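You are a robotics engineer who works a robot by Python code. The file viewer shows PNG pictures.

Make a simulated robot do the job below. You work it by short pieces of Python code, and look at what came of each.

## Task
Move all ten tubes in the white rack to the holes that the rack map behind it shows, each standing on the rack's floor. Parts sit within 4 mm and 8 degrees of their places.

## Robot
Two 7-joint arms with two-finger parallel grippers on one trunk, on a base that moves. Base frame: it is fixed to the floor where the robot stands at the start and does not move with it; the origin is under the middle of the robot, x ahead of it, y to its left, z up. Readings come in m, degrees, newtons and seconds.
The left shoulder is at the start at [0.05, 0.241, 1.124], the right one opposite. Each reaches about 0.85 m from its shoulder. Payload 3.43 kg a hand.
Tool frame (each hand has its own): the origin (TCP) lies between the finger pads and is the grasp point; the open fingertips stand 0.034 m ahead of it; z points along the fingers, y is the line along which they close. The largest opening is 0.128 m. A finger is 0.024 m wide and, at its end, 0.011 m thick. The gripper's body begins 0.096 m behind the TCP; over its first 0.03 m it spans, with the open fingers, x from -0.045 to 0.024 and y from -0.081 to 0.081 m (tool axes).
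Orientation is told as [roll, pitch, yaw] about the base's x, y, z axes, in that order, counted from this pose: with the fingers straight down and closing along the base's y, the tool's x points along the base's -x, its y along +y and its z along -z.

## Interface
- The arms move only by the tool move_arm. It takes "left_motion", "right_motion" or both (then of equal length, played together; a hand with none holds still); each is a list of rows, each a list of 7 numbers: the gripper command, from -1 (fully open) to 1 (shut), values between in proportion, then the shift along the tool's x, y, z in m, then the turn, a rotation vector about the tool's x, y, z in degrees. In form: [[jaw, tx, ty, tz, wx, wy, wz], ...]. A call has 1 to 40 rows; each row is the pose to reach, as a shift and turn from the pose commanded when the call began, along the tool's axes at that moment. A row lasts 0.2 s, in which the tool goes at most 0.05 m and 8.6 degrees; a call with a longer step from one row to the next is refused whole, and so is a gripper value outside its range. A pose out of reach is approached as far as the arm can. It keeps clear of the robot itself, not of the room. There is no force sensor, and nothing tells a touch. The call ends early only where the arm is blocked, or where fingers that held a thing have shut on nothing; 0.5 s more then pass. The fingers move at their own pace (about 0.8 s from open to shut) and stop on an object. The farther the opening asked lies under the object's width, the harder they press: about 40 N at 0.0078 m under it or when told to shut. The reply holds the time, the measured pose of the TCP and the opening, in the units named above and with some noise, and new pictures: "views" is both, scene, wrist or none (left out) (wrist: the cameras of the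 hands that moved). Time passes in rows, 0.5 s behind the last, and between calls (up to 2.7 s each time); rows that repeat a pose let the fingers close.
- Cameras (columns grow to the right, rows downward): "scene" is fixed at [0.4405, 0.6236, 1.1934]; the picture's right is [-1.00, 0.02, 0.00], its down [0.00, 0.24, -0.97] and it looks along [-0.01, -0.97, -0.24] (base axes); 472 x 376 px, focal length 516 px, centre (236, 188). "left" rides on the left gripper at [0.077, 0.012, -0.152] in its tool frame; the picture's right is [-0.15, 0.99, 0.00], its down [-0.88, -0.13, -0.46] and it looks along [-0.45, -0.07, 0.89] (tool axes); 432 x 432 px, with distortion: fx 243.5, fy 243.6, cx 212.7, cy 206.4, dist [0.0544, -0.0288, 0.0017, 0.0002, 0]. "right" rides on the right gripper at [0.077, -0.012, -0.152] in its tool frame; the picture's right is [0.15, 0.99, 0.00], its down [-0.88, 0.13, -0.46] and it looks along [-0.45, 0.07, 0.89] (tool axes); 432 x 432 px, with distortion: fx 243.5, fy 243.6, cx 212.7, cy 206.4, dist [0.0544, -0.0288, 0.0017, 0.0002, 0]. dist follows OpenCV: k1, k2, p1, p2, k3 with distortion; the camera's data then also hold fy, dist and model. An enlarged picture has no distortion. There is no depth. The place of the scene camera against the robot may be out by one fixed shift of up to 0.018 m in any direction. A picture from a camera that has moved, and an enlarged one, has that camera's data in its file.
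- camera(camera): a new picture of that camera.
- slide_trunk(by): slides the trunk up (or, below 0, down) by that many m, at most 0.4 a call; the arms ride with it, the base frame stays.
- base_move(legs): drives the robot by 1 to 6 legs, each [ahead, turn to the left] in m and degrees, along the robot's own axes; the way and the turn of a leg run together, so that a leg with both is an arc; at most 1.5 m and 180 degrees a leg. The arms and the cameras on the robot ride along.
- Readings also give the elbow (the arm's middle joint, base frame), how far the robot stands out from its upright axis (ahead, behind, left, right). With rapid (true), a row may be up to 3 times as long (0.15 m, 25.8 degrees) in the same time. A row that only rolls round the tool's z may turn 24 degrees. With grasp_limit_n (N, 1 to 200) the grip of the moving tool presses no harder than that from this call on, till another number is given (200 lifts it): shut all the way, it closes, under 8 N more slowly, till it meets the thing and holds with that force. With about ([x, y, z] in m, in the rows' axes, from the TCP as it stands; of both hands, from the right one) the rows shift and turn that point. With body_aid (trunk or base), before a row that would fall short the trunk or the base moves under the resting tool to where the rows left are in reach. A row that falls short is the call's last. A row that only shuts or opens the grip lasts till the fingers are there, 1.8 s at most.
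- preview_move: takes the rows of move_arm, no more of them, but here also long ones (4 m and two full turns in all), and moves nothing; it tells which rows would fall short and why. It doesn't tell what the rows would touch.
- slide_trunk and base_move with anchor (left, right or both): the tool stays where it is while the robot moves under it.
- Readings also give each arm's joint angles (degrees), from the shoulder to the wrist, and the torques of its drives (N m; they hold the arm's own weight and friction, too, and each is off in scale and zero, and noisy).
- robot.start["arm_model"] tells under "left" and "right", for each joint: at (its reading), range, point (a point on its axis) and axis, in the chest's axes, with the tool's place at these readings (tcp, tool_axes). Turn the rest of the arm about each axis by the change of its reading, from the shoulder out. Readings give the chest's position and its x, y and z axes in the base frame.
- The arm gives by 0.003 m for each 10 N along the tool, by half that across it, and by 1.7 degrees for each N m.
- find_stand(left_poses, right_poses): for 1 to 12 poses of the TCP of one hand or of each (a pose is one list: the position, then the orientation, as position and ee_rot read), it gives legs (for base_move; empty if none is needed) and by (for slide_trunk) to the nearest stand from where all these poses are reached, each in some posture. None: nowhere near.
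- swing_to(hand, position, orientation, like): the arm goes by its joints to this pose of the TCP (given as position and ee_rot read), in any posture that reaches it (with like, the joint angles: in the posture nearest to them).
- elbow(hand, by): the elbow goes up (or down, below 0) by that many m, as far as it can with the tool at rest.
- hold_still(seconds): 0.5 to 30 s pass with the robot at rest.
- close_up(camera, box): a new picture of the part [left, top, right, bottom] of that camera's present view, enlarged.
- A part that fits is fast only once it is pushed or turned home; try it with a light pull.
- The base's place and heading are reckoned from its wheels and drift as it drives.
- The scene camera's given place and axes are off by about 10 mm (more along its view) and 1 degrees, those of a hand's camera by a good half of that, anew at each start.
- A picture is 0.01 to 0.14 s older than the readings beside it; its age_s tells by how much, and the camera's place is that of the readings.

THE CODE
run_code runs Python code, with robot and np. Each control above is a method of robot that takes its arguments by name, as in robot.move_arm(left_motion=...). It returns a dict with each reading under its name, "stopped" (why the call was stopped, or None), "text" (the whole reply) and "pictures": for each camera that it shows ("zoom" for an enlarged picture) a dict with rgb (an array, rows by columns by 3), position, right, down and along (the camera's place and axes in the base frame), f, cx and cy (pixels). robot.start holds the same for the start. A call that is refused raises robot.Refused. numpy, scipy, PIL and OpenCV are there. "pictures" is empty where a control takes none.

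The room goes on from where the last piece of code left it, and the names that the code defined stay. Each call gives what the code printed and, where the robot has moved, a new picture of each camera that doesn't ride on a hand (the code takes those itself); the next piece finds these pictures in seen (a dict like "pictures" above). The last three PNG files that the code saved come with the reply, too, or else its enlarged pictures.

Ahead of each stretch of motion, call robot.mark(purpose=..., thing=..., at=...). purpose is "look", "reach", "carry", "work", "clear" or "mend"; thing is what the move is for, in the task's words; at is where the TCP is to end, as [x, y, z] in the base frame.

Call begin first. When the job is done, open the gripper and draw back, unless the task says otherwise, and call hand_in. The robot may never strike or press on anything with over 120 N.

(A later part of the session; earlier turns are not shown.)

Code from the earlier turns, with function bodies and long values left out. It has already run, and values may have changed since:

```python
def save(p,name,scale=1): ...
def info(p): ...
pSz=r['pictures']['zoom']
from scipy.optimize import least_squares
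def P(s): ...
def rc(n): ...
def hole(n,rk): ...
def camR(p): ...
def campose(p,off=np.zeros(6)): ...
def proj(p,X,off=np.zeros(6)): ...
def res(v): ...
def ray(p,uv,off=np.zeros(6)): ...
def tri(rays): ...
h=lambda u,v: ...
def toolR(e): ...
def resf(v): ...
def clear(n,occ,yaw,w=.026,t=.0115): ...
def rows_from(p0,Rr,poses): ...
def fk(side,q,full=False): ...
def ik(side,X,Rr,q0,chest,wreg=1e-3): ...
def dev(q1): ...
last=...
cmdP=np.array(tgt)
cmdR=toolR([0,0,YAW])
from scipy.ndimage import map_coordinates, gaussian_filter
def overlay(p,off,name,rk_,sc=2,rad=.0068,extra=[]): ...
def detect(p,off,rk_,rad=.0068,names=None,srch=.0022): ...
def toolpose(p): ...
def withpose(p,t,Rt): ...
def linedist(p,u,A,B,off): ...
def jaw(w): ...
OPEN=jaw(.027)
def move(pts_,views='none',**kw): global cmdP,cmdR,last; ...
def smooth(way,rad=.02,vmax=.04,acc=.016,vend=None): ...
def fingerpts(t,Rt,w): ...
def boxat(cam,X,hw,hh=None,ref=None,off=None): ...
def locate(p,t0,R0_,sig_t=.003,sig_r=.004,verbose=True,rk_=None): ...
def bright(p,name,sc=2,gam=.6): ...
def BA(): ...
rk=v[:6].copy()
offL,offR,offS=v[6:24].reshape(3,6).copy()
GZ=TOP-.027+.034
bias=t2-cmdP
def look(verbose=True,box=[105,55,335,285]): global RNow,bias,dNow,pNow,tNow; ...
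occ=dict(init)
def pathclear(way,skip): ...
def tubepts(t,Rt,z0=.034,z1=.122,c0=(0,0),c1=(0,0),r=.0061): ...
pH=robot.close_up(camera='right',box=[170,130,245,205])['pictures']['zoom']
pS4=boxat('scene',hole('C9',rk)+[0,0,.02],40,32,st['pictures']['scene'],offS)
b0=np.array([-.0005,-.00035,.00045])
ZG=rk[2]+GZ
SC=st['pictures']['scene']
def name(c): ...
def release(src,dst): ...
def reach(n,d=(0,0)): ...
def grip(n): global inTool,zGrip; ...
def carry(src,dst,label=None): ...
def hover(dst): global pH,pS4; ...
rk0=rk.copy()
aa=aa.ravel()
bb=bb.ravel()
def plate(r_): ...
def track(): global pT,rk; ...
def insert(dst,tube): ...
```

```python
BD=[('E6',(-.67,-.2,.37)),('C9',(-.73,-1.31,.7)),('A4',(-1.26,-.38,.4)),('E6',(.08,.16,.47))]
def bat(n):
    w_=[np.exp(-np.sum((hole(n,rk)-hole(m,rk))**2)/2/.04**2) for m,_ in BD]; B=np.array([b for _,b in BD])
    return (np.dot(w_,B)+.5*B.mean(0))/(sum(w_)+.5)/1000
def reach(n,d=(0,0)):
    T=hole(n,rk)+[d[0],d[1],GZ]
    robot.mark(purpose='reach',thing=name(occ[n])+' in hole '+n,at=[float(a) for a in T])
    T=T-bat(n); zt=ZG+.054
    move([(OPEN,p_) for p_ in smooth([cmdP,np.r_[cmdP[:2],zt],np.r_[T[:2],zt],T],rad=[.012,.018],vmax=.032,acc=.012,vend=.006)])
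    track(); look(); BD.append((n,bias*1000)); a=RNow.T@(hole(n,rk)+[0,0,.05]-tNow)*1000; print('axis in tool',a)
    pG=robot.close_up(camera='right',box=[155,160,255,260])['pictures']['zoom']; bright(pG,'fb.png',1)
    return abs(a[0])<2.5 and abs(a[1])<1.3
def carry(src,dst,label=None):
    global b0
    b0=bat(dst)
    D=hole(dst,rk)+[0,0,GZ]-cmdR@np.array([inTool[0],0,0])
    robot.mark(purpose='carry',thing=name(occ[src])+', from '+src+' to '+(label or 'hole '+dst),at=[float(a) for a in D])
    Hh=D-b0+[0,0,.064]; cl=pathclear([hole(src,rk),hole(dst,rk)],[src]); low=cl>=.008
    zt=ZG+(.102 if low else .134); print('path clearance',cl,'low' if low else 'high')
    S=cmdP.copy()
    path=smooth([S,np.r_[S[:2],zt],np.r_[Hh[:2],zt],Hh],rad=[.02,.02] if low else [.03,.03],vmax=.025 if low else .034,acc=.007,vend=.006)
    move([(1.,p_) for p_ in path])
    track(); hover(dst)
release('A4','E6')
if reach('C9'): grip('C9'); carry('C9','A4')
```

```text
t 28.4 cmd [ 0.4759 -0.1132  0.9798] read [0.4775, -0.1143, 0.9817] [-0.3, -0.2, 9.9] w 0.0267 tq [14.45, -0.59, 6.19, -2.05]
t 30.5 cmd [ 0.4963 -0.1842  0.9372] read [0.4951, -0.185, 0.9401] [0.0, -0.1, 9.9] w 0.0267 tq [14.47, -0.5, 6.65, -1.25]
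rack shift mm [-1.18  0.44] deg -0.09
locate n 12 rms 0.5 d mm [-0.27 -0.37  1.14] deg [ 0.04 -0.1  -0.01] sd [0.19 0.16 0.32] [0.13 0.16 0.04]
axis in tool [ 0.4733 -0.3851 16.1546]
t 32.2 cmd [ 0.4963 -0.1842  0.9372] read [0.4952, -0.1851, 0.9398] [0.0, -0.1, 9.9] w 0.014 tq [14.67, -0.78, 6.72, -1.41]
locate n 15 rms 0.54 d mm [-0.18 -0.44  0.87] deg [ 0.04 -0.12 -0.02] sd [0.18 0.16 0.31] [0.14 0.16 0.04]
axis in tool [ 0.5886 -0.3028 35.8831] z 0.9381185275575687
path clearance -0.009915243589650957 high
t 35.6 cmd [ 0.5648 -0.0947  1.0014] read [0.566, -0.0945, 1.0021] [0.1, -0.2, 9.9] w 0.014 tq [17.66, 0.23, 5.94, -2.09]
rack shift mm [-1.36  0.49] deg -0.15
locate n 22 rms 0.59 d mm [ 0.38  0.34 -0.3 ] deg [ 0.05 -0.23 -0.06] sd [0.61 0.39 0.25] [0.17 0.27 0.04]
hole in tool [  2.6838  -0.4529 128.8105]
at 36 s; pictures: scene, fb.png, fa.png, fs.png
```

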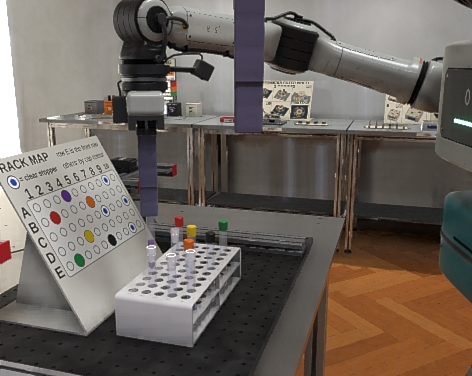

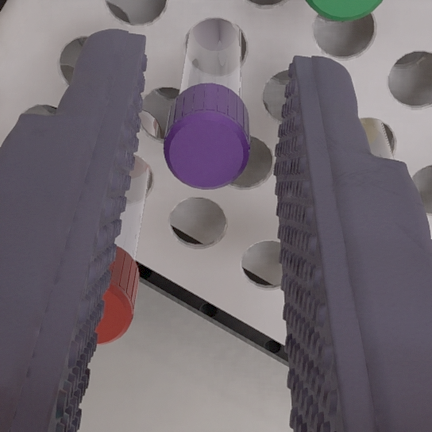

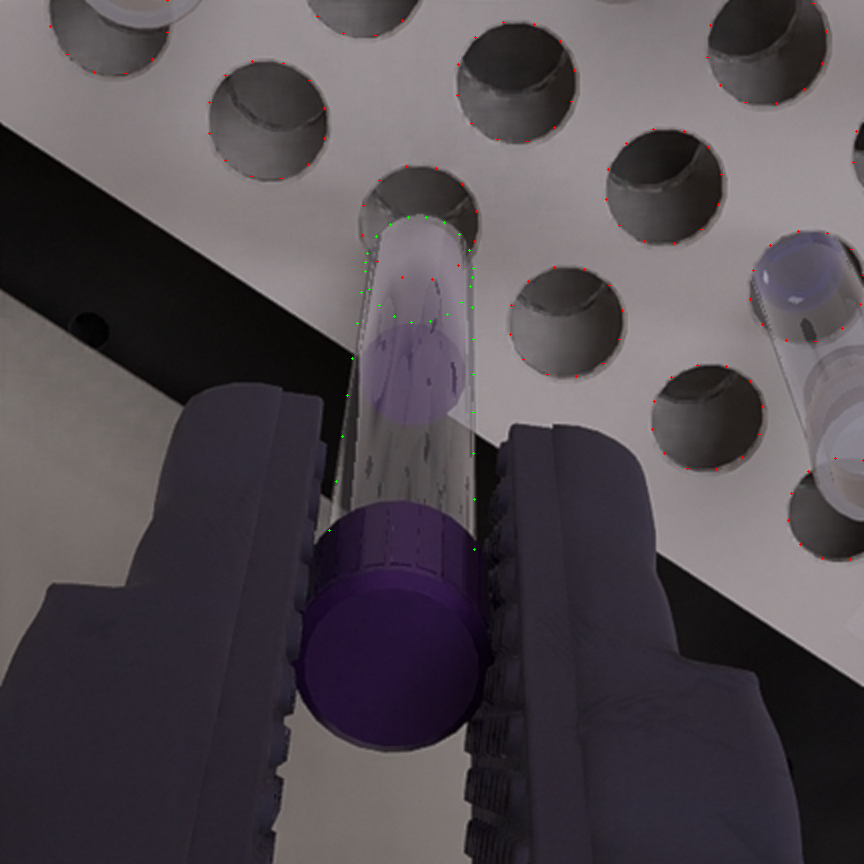

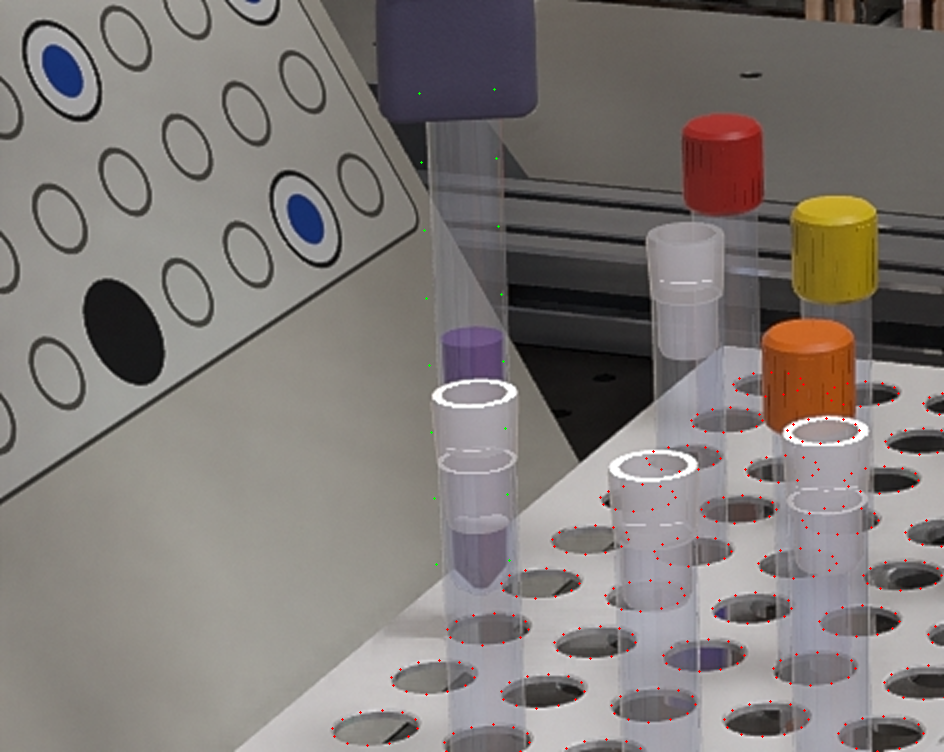

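```python
insert('A4',(.9,0.)); BD.append(('A4',bias*1000))
```

```text
correction mm [-0.7 -0.3] [0.2 0.1]
t 38.1 cmd [ 0.565  -0.0947  0.9376] read [0.565, -0.0947, 0.9385] [0.0, 0.1, 10.0] w 0.014 tq [17.29, 0.17, 5.86, -1.27]
rack shift mm [-0.63  0.81] deg -0.15
locate n 15 rms 0.46 d mm [1.14 0.19 0.72] deg [-0.06 -0.05  0.09] sd [0.24 0.2  0.23] [0.16 0.2  0.04]
hole in tool [ 2.321   0.0747 66.1275] z over grip z 0.24460624036615197
at 38 s; pictures: scene, fa.png
```

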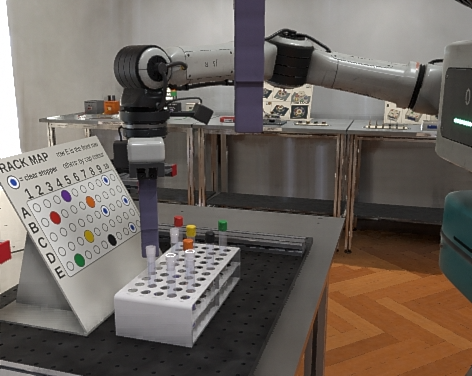

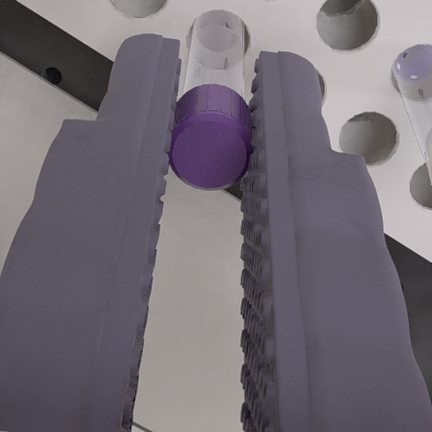

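```python
def bat(n):
    B=np.array([b for _,b in BD]); w_=[np.exp(-np.sum((hole(n,rk)-hole(m,rk))**2)/2/.05**2) for m,_ in BD]
    return (np.dot(w_,B)+2*B.mean(0))/(sum(w_)+2)/1000
def insert(dst,tube):
    T=hole(dst,rk)-cmdR@np.array([tube[0]/1000,tube[1]/1000,0])-b0; zend=zGrip-b0[2]
    Tn=hole(dst,rk)-RNow@np.array([tube[0]/1000,tube[1]/1000,.12])-bias   # by the present error
    T=.7*Tn+.3*T
    print('correction mm',((Tn-cmdP)[:2]*1000).round(1),((T-cmdP)[:2]*1000).round(1))
    zs=cmdP[2]+(zend-cmdP[2])*np.array([2,7,14,23,32,42,52,59,63,64])/64
    fr=[0,0,.3,.7,1,1,1,1,1,1]
    move([(1.,np.r_[(Tn*(1-a)+T*a)[:2],z]) for z,a in zip(zs,fr)])
    track(); look(); print('hole in tool',RNow.T@(hole(dst,rk)-tNow)*1000,'z over grip z',(tNow[2]-zGrip)*1000); BD.append((dst,bias*1000))
    pG=robot.close_up(camera='right',box=[155,160,255,260])['pictures']['zoom']; bright(pG,'fa.png',1)
release('C9','A4')
if reach('B2'): grip('B2'); carry('B2','C10')
```

```text
t 39.7 cmd [ 0.565  -0.0947  0.9798] read [0.5643, -0.096, 0.9795] [0.0, 0.1, 10.0] w 0.0266 tq [17.47, 0.17, 5.8, -1.62]
t 41.3 cmd [ 0.5572 -0.0487  0.9372] read [0.5589, -0.0496, 0.9369] [-0.1, 0.1, 10.0] w 0.0266 tq [16.86, 1.17, 5.59, -1.5]
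rack shift mm [-0.66  0.84] deg -0.13
locate n 12 rms 0.52 d mm [ 1.12 -0.89 -1.22] deg [-0.01  0.11  0.12] sd [0.26 0.24 0.33] [0.21 0.22 0.06]
axis in tool [ 1.2085  0.9404 13.7851]
t 42.9 cmd [ 0.5572 -0.0487  0.9372] read [0.559, -0.0492, 0.9368] [-0.1, 0.1, 10.0] w 0.0122 tq [17.13, 0.08, 5.71, -1.9]
locate n 13 rms 0.51 d mm [ 1.38 -0.54 -1.38] deg [0.02 0.18 0.11] sd [0.29 0.22 0.26] [0.19 0.26 0.05]
axis in tool [ 1.4536  0.6133 33.6295] z 0.93585856903986
path clearance -0.006274884066105277 high
t 46.4 cmd [ 0.4918 -0.204   1.0012] read [0.4938, -0.2044, 1.0009] [-0.1, 0.2, 9.9] w 0.0122 tq [14.54, -0.69, 6.62, -1.42]
rack shift mm [-0.7   0.55] deg -0.18
locate n 20 rms 0.32 d mm [ 1.7  -0.33 -0.65] deg [0.01 0.07 0.07] sd [0.34 0.3  0.48] [0.15 0.15 0.04]
hole in tool [  3.4534  -0.1662 128.3434]
at 46 s; pictures: scene, fb.png, fa.png, fs.png
```

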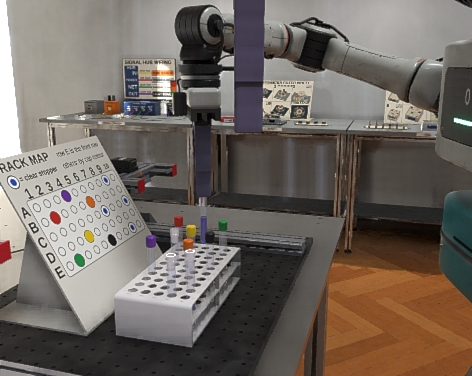

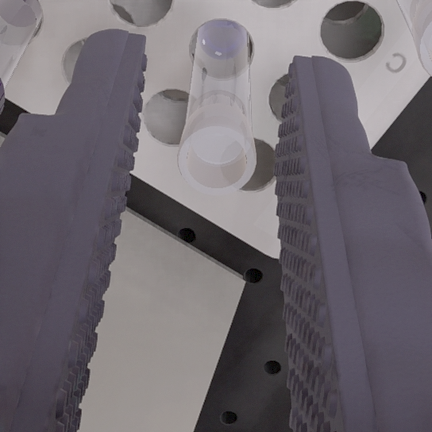

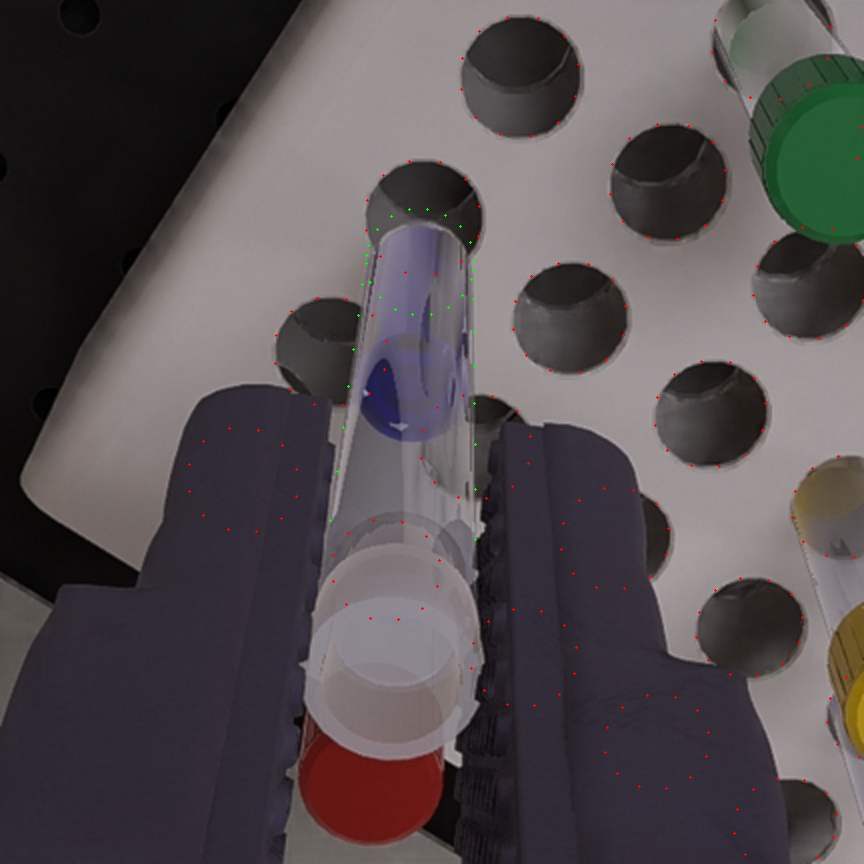

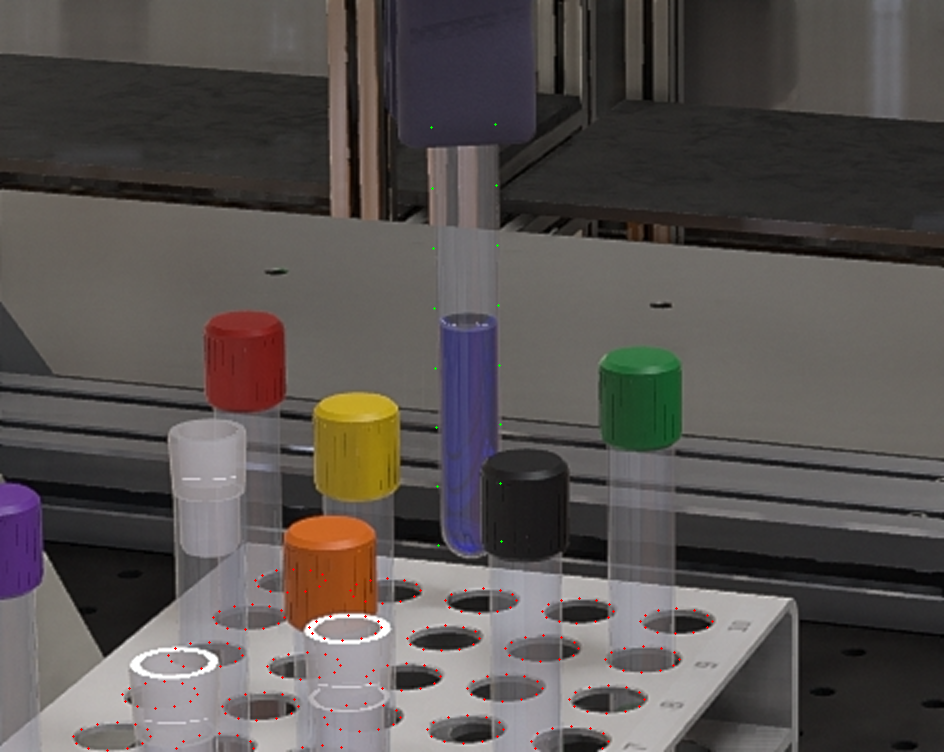

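```python
insert('C10',(1.1,-.1))
```

```text
correction mm [-2.3 -0.5] [-1.8 -0.4]
t 48.6 cmd [ 0.49   -0.2044  0.9352] read [0.4893, -0.2037, 0.9354] [-0.1, 0.1, 10.0] w 0.0122 tq [14.16, -0.44, 6.64, -1.07]
rack shift mm [-1.15  0.4 ] deg -0.35
locate n 13 rms 0.42 d mm [-0.23  0.49  0.4 ] deg [-0.03  0.03  0.12] sd [0.2  0.17 0.49] [0.17 0.16 0.04]
hole in tool [ 0.7086 -1.0823 63.411 ] z over grip z -0.21447352176628964
at 49 s; pictures: scene, fa.png
```

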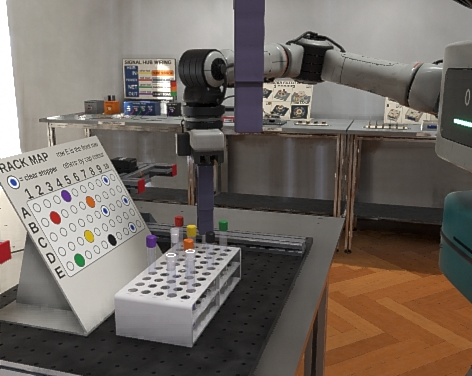

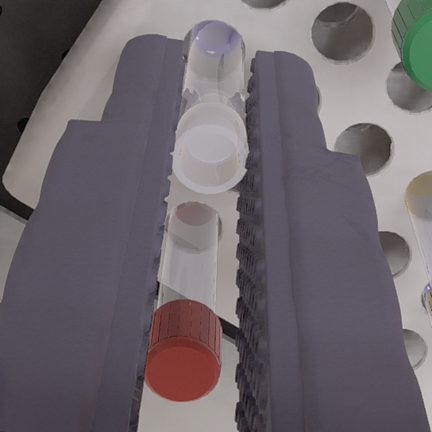

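```python
def insert(dst,tube):
    T=hole(dst,rk)-cmdR@np.array([tube[0]/1000,tube[1]/1000,0])-b0; zend=zGrip-b0[2]
    Tn=hole(dst,rk)-RNow@np.array([tube[0]/1000,tube[1]/1000,.12])-bias   # by the present error
    T,Tn=.5*Tn+.5*T,.8*Tn+.2*T
    print('correction mm',((Tn-cmdP)[:2]*1000).round(1),((T-cmdP)[:2]*1000).round(1))
    zs=cmdP[2]+(zend-cmdP[2])*np.array([2,7,14,23,32,42,52,59,63,64])/64
    fr=[0,0,.3,.7,1,1,1,1,1,1]
    move([(1.,np.r_[(Tn*(1-a)+T*a)[:2],z]) for z,a in zip(zs,fr)])
    track(); look(); print('hole in tool',RNow.T@(hole(dst,rk)-tNow)*1000,'z over grip z',(tNow[2]-zGrip)*1000); BD.append((dst,bias*1000))
    pG=robot.close_up(camera='right',box=[155,160,255,260])['pictures']['zoom']; bright(pG,'fa.png',1)
release('B2','C10')
if reach('A9'): grip('A9'); carry('A9','B2')
```

```text
t 50.5 cmd [ 0.49   -0.2044  0.9798] read [0.4899, -0.2047, 0.9814] [-0.1, 0.1, 9.9] w 0.0272 tq [14.0, -1.72, 6.56, -1.9]
t 52.4 cmd [ 0.5332 -0.196   0.9373] read [0.533, -0.1944, 0.9378] [-0.1, 0.1, 9.9] w 0.0272 tq [15.77, 0.06, 6.59, -1.06]
rack shift mm [-1.21  0.43] deg -0.4
locate n 15 rms 0.53 d mm [ 1.46  0.69 -0.32] deg [0.01 0.07 0.12] sd [0.21 0.14 0.28] [0.13 0.17 0.04]
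axis in tool [ 1.9721 -0.6722 14.7232]
t 54.3 cmd [ 0.5332 -0.196   0.9373] read [0.5327, -0.1949, 0.9378] [-0.1, 0.1, 9.9] w 0.0136 tq [15.73, -0.7, 6.54, -1.36]
locate n 17 rms 0.42 d mm [ 1.3   0.12 -0.4 ] deg [0.05 0.11 0.11] sd [0.2  0.14 0.27] [0.13 0.17 0.04]
axis in tool [ 1.6701 -0.1815 34.6434] z 0.9368747303446628
path clearance -0.002460796108009901 high
t 57.8 cmd [ 0.5581 -0.0489  1.0018] read [0.5569, -0.0498, 1.001] [0.1, 0.0, 10.0] w 0.0136 tq [17.49, 1.62, 5.44, -1.78]
rack shift mm [-1.26  0.96] deg -0.37
locate n 19 rms 0.49 d mm [-0.51  1.02 -0.47] deg [0.08 0.15 0.07] sd [0.57 0.45 0.31] [0.2  0.25 0.05]
hole in tool [  0.8452  -1.1151 129.0813]
at 58 s; pictures: scene, fb.png, fa.png, fs.png
```

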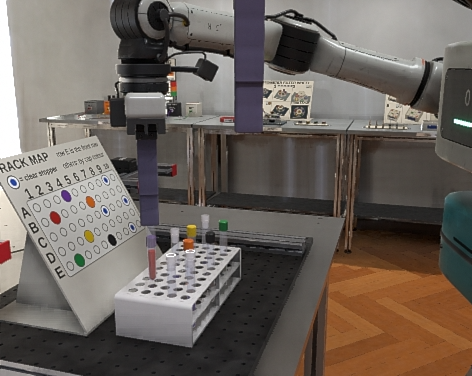

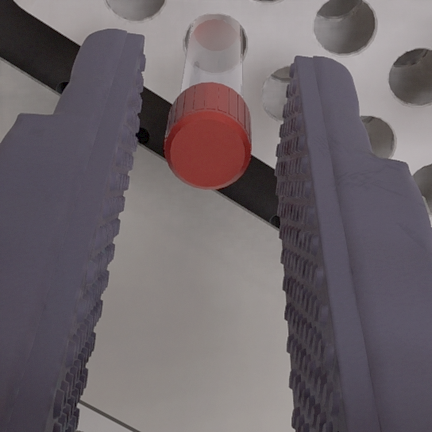

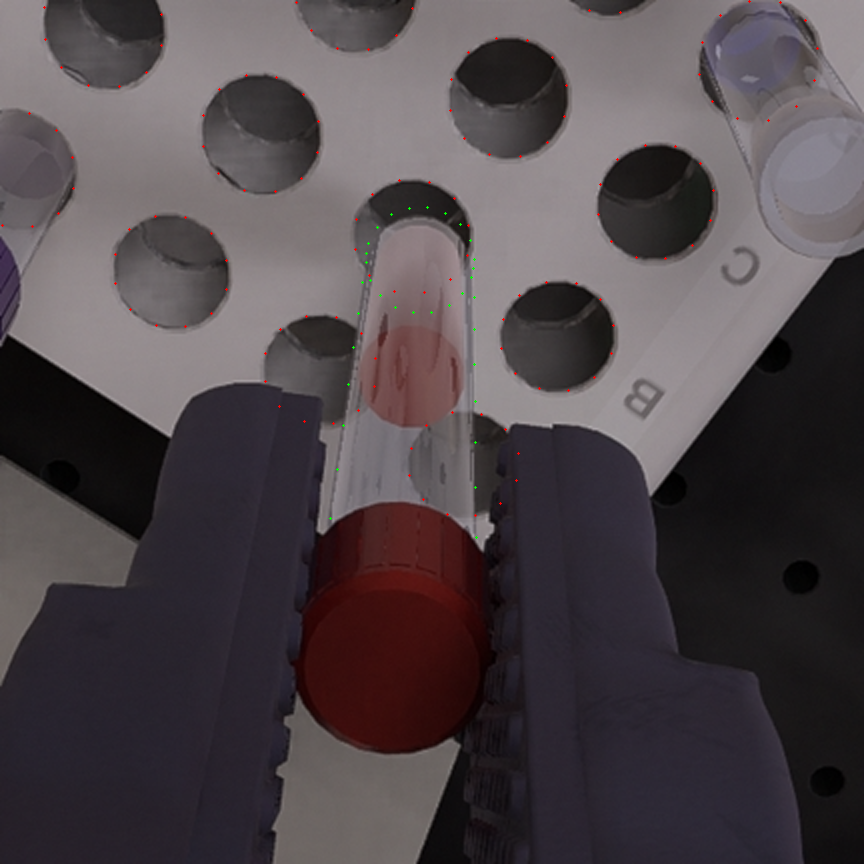

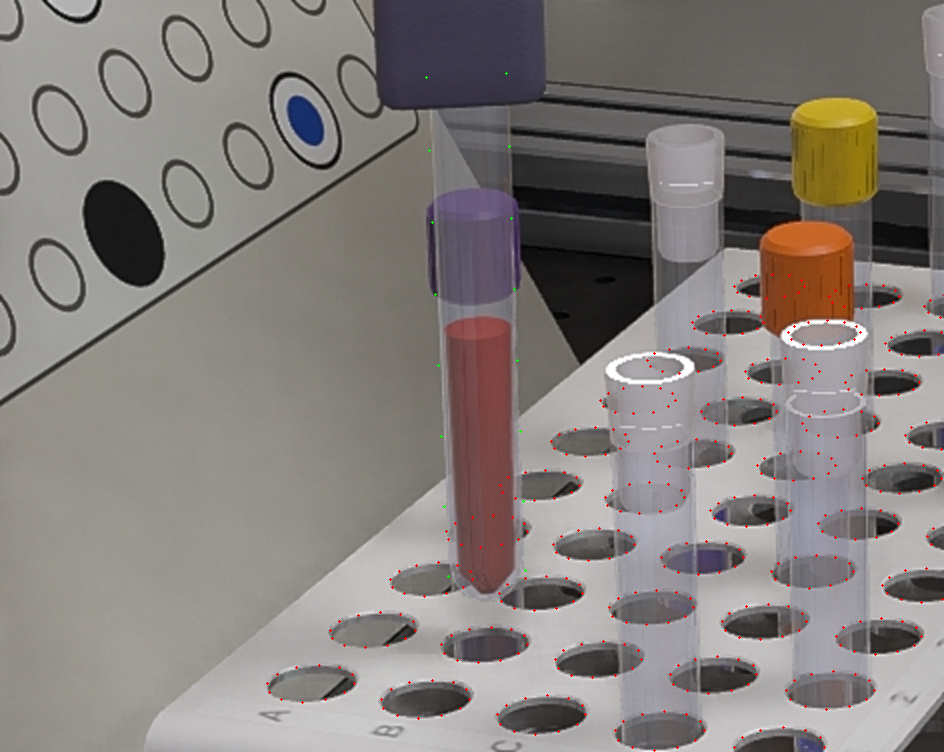

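```python
insert('B2',(1.1,-.1))
```

```text
correction mm [ 0.2 -0.6] [-0.1 -0.2]
t 60.5 cmd [ 0.558  -0.0491  0.9368] read [0.558, -0.0482, 0.9385] [0.0, -0.1, 9.9] w 0.0136 tq [16.68, 0.18, 5.79, -1.93]
rack shift mm [-1.33  1.03] deg -0.32
locate n 13 rms 1.0 d mm [1.05 1.2  0.58] deg [0.06 0.17 0.11] sd [0.32 0.24 0.29] [0.2  0.27 0.06]
hole in tool [ 2.4645 -0.5855 65.1821] z over grip z 0.5352579877934138
at 60 s; pictures: scene, fa.png
```

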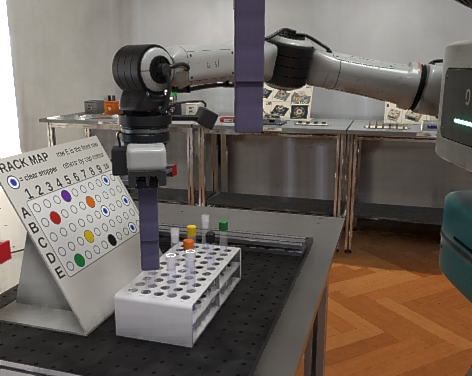

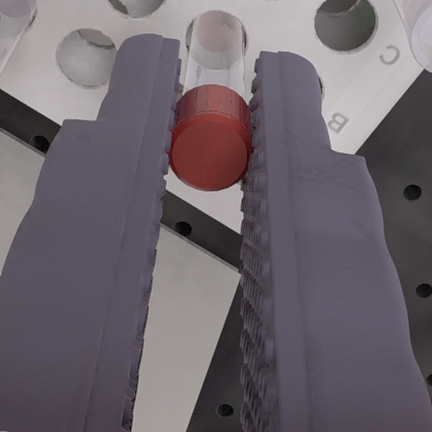

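```python
release('A9','B2')
if reach('B6'): grip('B6'); carry('B6','A9')
```

```text
t 62.4 cmd [ 0.558  -0.0491  0.9798] read [0.5569, -0.0476, 0.9795] [0.0, -0.1, 10.0] w 0.0266 tq [17.2, 0.47, 5.54, -1.76]
t 64.5 cmd [ 0.5321 -0.1294  0.9375] read [0.5341, -0.129, 0.9372] [0.0, 0.0, 9.9] w 0.0266 tq [16.03, -0.58, 6.37, -1.87]
rack shift mm [-1.32  0.95] deg -0.41
locate n 19 rms 0.7 d mm [ 0.84  0.73 -0.37] deg [-0.04  0.04  0.02] sd [0.19 0.14 0.14] [0.11 0.17 0.03]
axis in tool [ 0.8888 -0.7506 14.8525]
t 66.1 cmd [ 0.5321 -0.1294  0.9375] read [0.5327, -0.1293, 0.9368] [0.0, 0.0, 9.9] w 0.0123 tq [16.17, -0.13, 6.4, -1.55]
locate n 22 rms 0.55 d mm [ 0.77 -0.06 -0.26] deg [-0.03  0.01  0.03] sd [0.18 0.14 0.13] [0.11 0.16 0.03]
axis in tool [ 0.6814  0.0244 34.9615] z 0.9371954354408486
path clearance 0.01143753611759636 low
t 68.9 cmd [ 0.5332 -0.1957  1.0015] read [0.5333, -0.197, 1.0008] [0.0, -0.1, 9.9] w 0.0123 tq [15.26, -0.81, 6.33, -1.51]
rack shift mm [-1.31  0.98] deg -0.4
locate n 25 rms 0.41 d mm [ 0.71 -0.43 -0.79] deg [ 0.05 -0.17  0.05] sd [0.45 0.3  0.33] [0.14 0.2  0.04]
hole in tool [  1.4659   0.499  128.491 ]
at 69 s; pictures: scene, fb.png, fa.png, fs.png
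```

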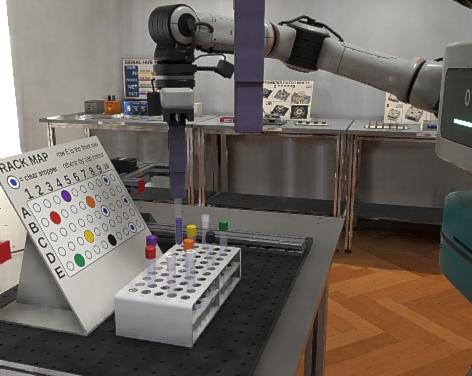

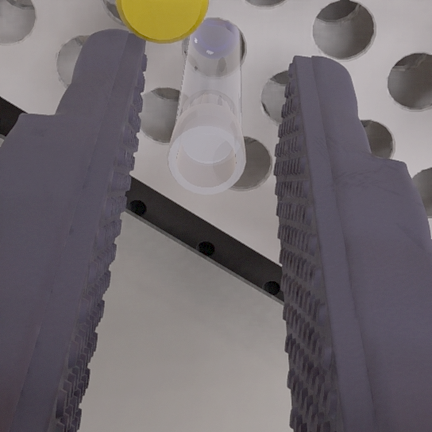

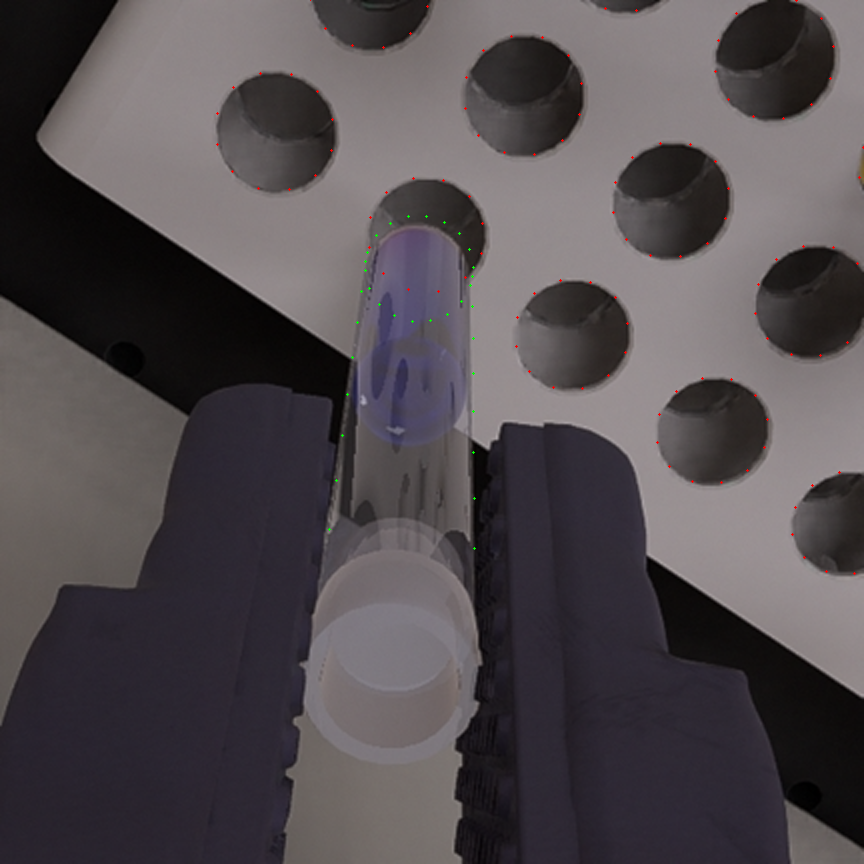

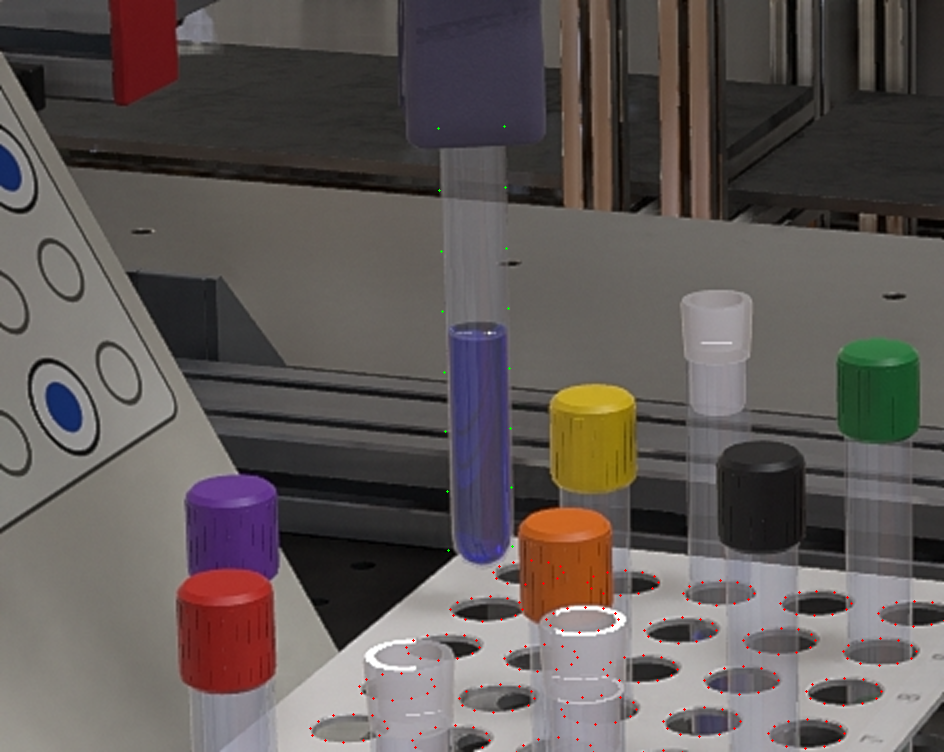

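```python
insert('A9',(.6,-.15))
```

```text
correction mm [-0.8  0.4] [-0.5  0.3]
t 71.1 cmd [ 0.5327 -0.1954  0.9369] read [0.5321, -0.194, 0.9369] [0.0, -0.1, 9.9] w 0.0123 tq [14.18, -1.17, 5.87, -1.49]
rack shift mm [-1.29  0.95] deg -0.4
locate n 18 rms 0.44 d mm [ 0.61  0.35 -0.15] deg [ 0.02 -0.1   0.06] sd [0.2  0.14 0.25] [0.13 0.17 0.04]
hole in tool [ 0.7497 -0.676  64.5002] z over grip z -0.4597806952786332
at 71 s; pictures: scene, fa.png
```

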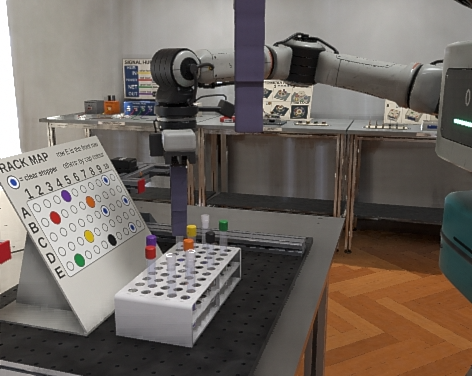

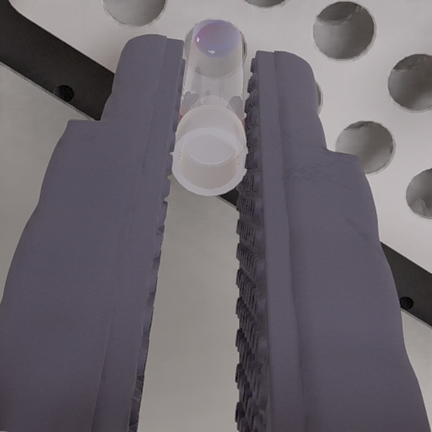

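```python
release('B6','A9')
if reach('D4'): grip('D4'); carry('D4','B6')
```

```text
t 72.9 cmd [ 0.5327 -0.1954  0.9798] read [0.5323, -0.1954, 0.9805] [0.0, -0.1, 9.9] w 0.0271 tq [15.62, -1.31, 6.52, -1.98]
t 75.2 cmd [ 0.5065 -0.0779  0.9376] read [0.5061, -0.0788, 0.9369] [0.0, 0.0, 9.9] w 0.0271 tq [15.94, 0.87, 6.44, -1.28]
rack shift mm [-1.23  0.96] deg -0.36
locate n 12 rms 0.48 d mm [-0.32 -0.08 -0.21] deg [-0.19 -0.03  0.07] sd [0.19 0.27 0.23] [0.22 0.16 0.06]
axis in tool [-0.644   0.0922 15.1986]
t 77.1 cmd [ 0.5065 -0.0779  0.9376] read [0.5061, -0.0789, 0.9369] [0.0, 0.0, 9.9] w 0.0136 tq [15.85, 0.41, 6.48, -1.6]
locate n 11 rms 0.37 d mm [-0.51 -0.37 -0.03] deg [-0.06 -0.16  0.08] sd [0.25 0.25 0.26] [0.2  0.2  0.07]
axis in tool [-0.7858  0.3451 35.3796] z 0.9376121685208976
path clearance 0.01522053252523982 low
t 79.9 cmd [ 0.5314 -0.1298  1.0016] read [0.5325, -0.1291, 1.0013] [0.0, 0.0, 9.9] w 0.0137 tq [15.62, -0.45, 6.3, -1.93]
rack shift mm [-1.02  0.77] deg -0.48
locate n 29 rms 0.52 d mm [ 0.87  0.26 -0.28] deg [0.05 0.06 0.15] sd [0.44 0.34 0.17] [0.15 0.19 0.04]
hole in tool [ -0.3301  -0.4616 129.124 ]
at 80 s; pictures: scene, fb.png, fa.png, fs.png
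```

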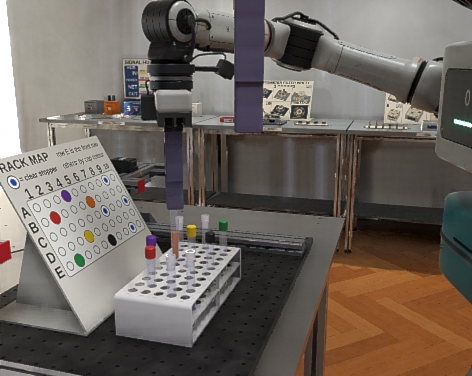

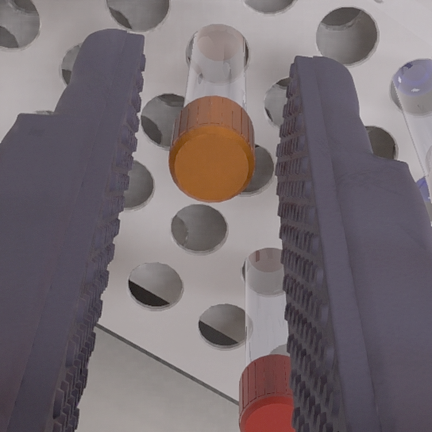

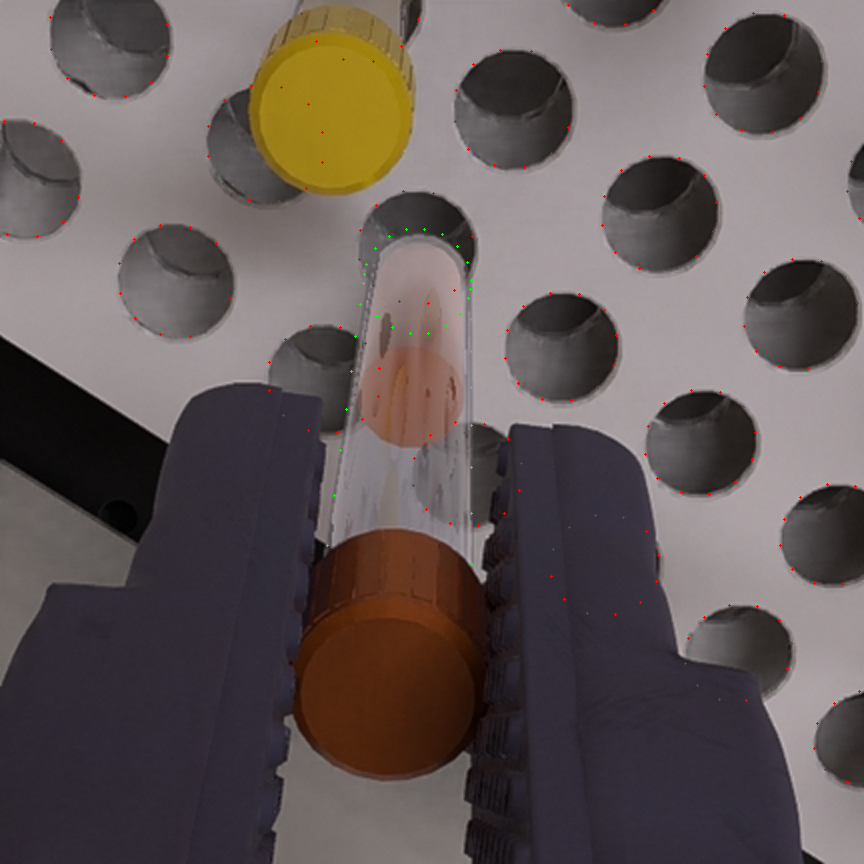

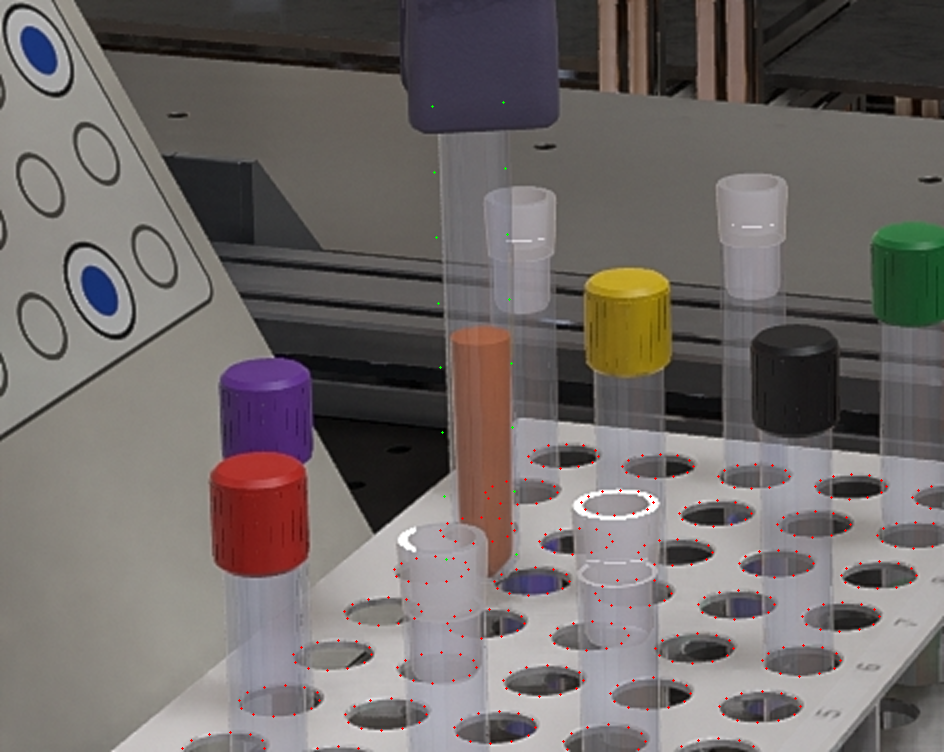

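```python
insert('B6',(-.6,0.))
```

```text
correction mm [-0.1 -0.4] [ 0.1 -0.3]
t 82.4 cmd [ 0.5314 -0.1301  0.9374] read [0.531, -0.1305, 0.9387] [0.1, 0.0, 9.9] w 0.0137 tq [15.69, 0.33, 6.61, -1.21]
rack shift mm [-1.6   0.66] deg -0.58
locate n 26 rms 0.54 d mm [-0.79 -0.41  0.21] deg [0.01 0.1  0.1 ] sd [0.17 0.14 0.13] [0.11 0.15 0.03]
hole in tool [-1.4588  0.3384 65.3988] z over grip z 0.023031462688338777
at 82 s; pictures: scene, fa.png
```

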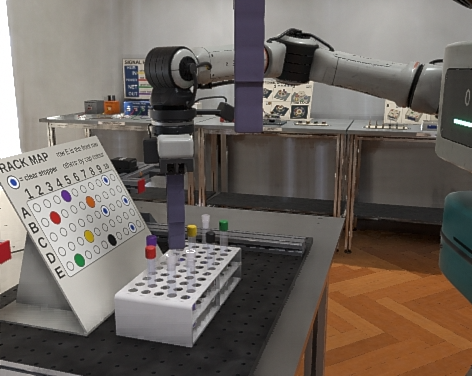

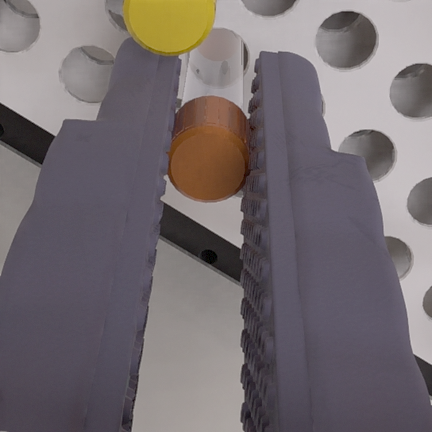

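```python
release('D4','B6')
if reach('C7'): grip('C7'); carry('C7','D4')
```

```text
t 84.0 cmd [ 0.5314 -0.1301  0.9798] read [0.531, -0.1321, 0.9788] [0.1, 0.1, 10.0] w 0.0269 tq [16.27, -0.64, 6.39, -2.03]
t 85.7 cmd [ 0.5069 -0.1443  0.9376] read [0.5067, -0.1434, 0.9376] [0.1, 0.1, 9.9] w 0.0269 tq [15.36, 0.25, 6.52, -1.23]
rack shift mm [-1.57  0.63] deg -0.57
locate n 18 rms 0.52 d mm [ 1.08  0.21 -0.25] deg [-0.05  0.03  0.09] sd [0.19 0.14 0.16] [0.11 0.17 0.04]
axis in tool [ 1.0412 -0.0767 15.1061]
t 87.4 cmd [ 0.5069 -0.1443  0.9376] read [0.5066, -0.1435, 0.9375] [0.1, 0.1, 9.9] w 0.0139 tq [15.35, -0.26, 6.6, -1.54]
locate n 22 rms 0.53 d mm [ 1.12  0.15 -0.31] deg [-0.04  0.09  0.09] sd [0.18 0.13 0.15] [0.1  0.16 0.03]
axis in tool [ 1.0259 -0.0038 35.0452] z 0.937277627920789
path clearance 0.011437536117596436 low
t 90.3 cmd [ 0.5075 -0.078   1.0017] read [0.5098, -0.079, 1.0025] [-0.1, -0.1, 10.2] w 0.0139 tq [15.47, -0.04, 6.44, -1.96]
rack shift mm [-1.74  0.5 ] deg -0.61
locate n 19 rms 0.42 d mm [ 0.75 -0.15  1.37] deg [-0.1  -0.06  0.18] sd [0.43 0.46 0.33] [0.2  0.19 0.06]
hole in tool [  1.85     0.4421 130.8552]
at 90 s; pictures: scene, fb.png, fa.png, fs.png
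```

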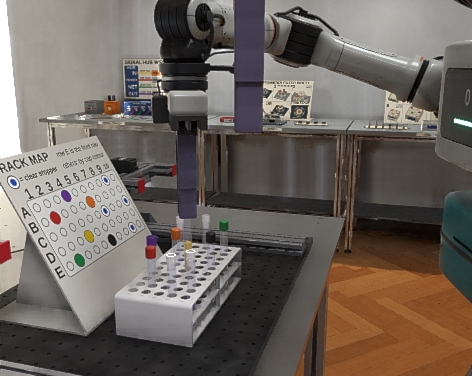

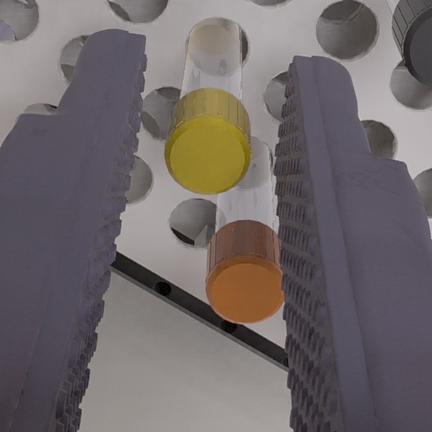

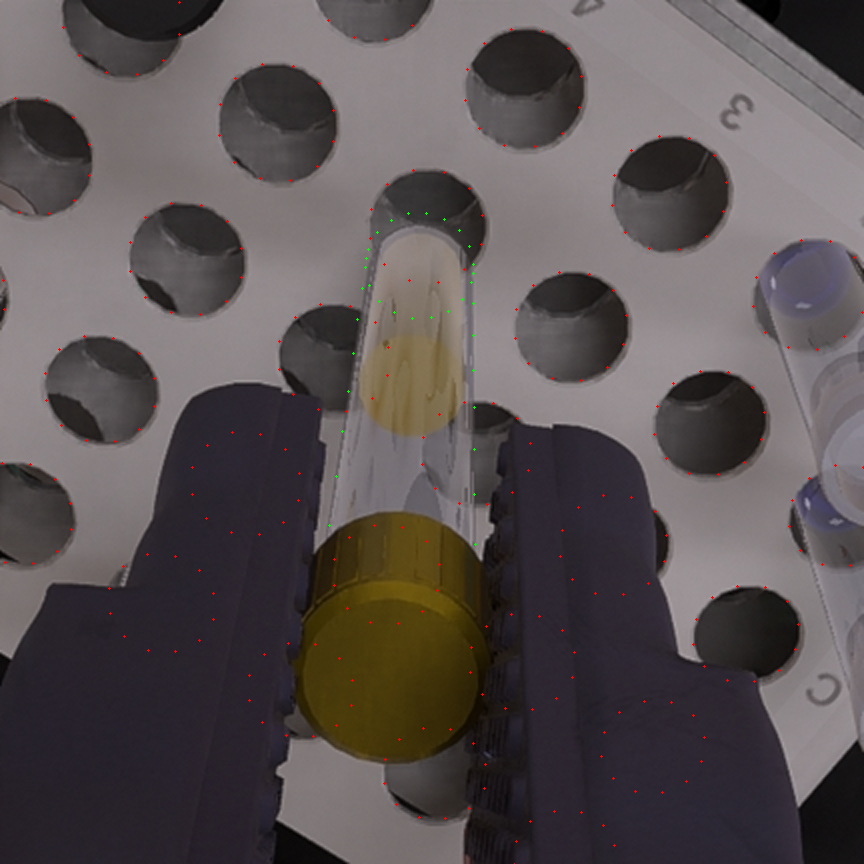

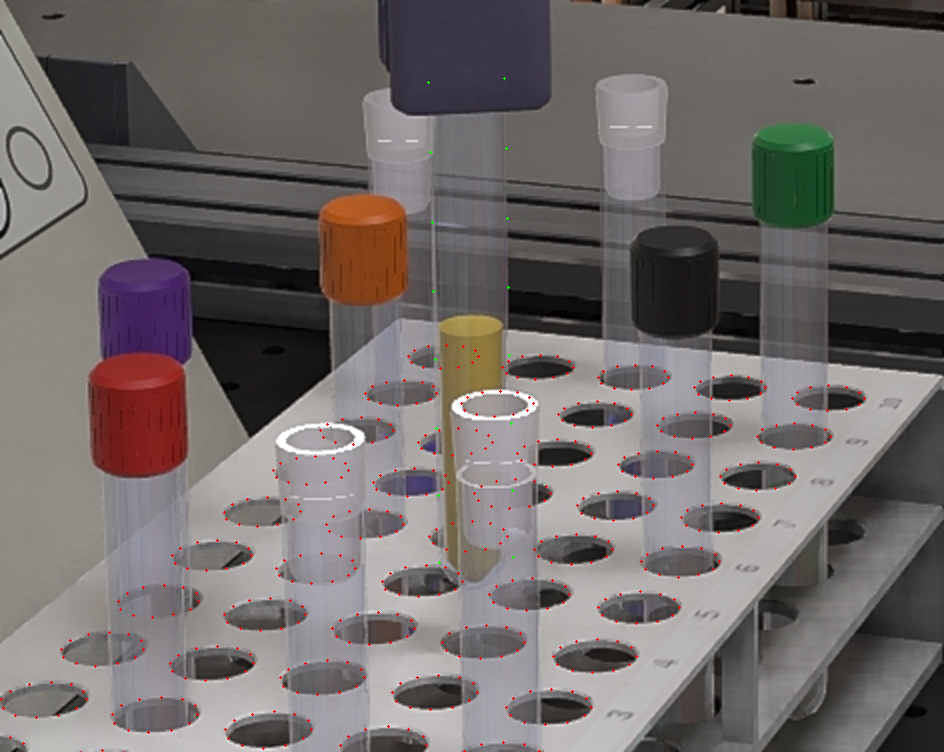

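```python
insert('D4',(.6,0.))
```

```text
correction mm [-1.2  0.1] [-0.9  0. ]
t 92.8 cmd [ 0.5066 -0.078   0.9372] read [0.5056, -0.0771, 0.9377] [0.0, -0.1, 10.2] w 0.0139 tq [16.17, 0.09, 6.32, -1.36]
rack shift mm [-1.78  0.62] deg -0.53
locate n 12 rms 0.62 d mm [-0.18  0.25  0.02] deg [-0.12 -0.06  0.25] sd [0.23 0.26 0.29] [0.22 0.19 0.07]
hole in tool [ 0.103  -0.2733 64.9579] z over grip z -0.08636620959734387
at 93 s; pictures: scene, fa.png
```

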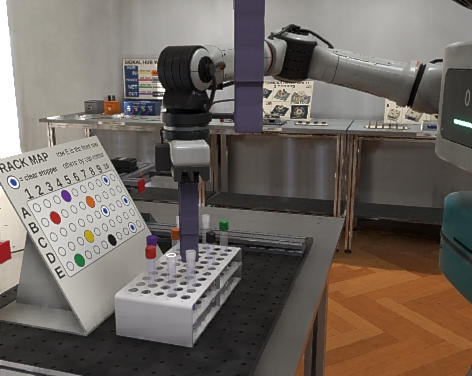

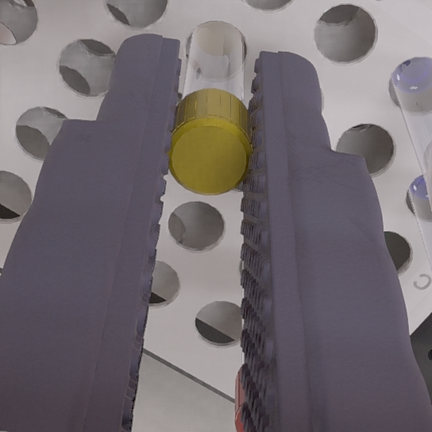

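```python
release('C7','D4')
ok=reach('E2')
if ok: grip('E2')
print(robot.preview_move(right_motion=rows_from(cmdP,cmdR,[(1,cmdP+[0,0,.135],cmdR)]))['text'])
for ex in(.02,.04,.06): print(ex,robot.preview_move(right_motion=rows_from(cmdP,cmdR,[(1,cmdP+[0,0,.135],cmdR),(1,cmdP+[-.7*ex,.7*ex,.135],cmdR)]))['text'])
save(robot.camera(camera='left')['pictures']['left'],'left.png',2)
```

```text
t 94.7 cmd [ 0.5066 -0.078   0.9798] read [0.5083, -0.0768, 0.9811] [0.0, -0.1, 10.2] w 0.0268 tq [15.9, -0.03, 6.42, -2.15]
t 96.6 cmd [ 0.4997 -0.0322  0.9378] read [0.5016, -0.0316, 0.939] [0.0, -0.1, 10.2] w 0.0268 tq [15.78, 1.03, 6.44, -1.34]
rack shift mm [-1.67  0.6 ] deg -0.46
locate n 8 rms 0.36 d mm [1.32 1.38 0.03] deg [-0.15 -0.03  0.23] sd [0.26 0.3  0.33] [0.21 0.21 0.09]
axis in tool [ 1.337  -1.0939 15.5775]
t 98.2 cmd [ 0.4997 -0.0322  0.9378] read [0.5002, -0.0302, 0.9378] [0.0, -0.1, 10.2] w 0.0122 tq [16.03, 0.83, 6.27, -1.73]
locate n 7 rms 0.6 d mm [0.52 1.37 0.31] deg [-0.01 -0.09  0.23] sd [0.31 0.26 0.59] [0.22 0.23 0.12]
axis in tool [ 0.6073 -1.2554 35.8571] z 0.9380916068191547
every row is in reach
0.02 every row is in reach
0.04 every row is in reach
0.06 right hand would fall short: row 2 (row 2: the arm would meet the other arm; short by 0.014 m and 0.0 degrees; the last pose is in reach with the trunk moved by -0.05 m; with body_aid the robot looks for a place from which the rows are in reach)
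at 98 s; pictures: scene, fb.png, left.png
```

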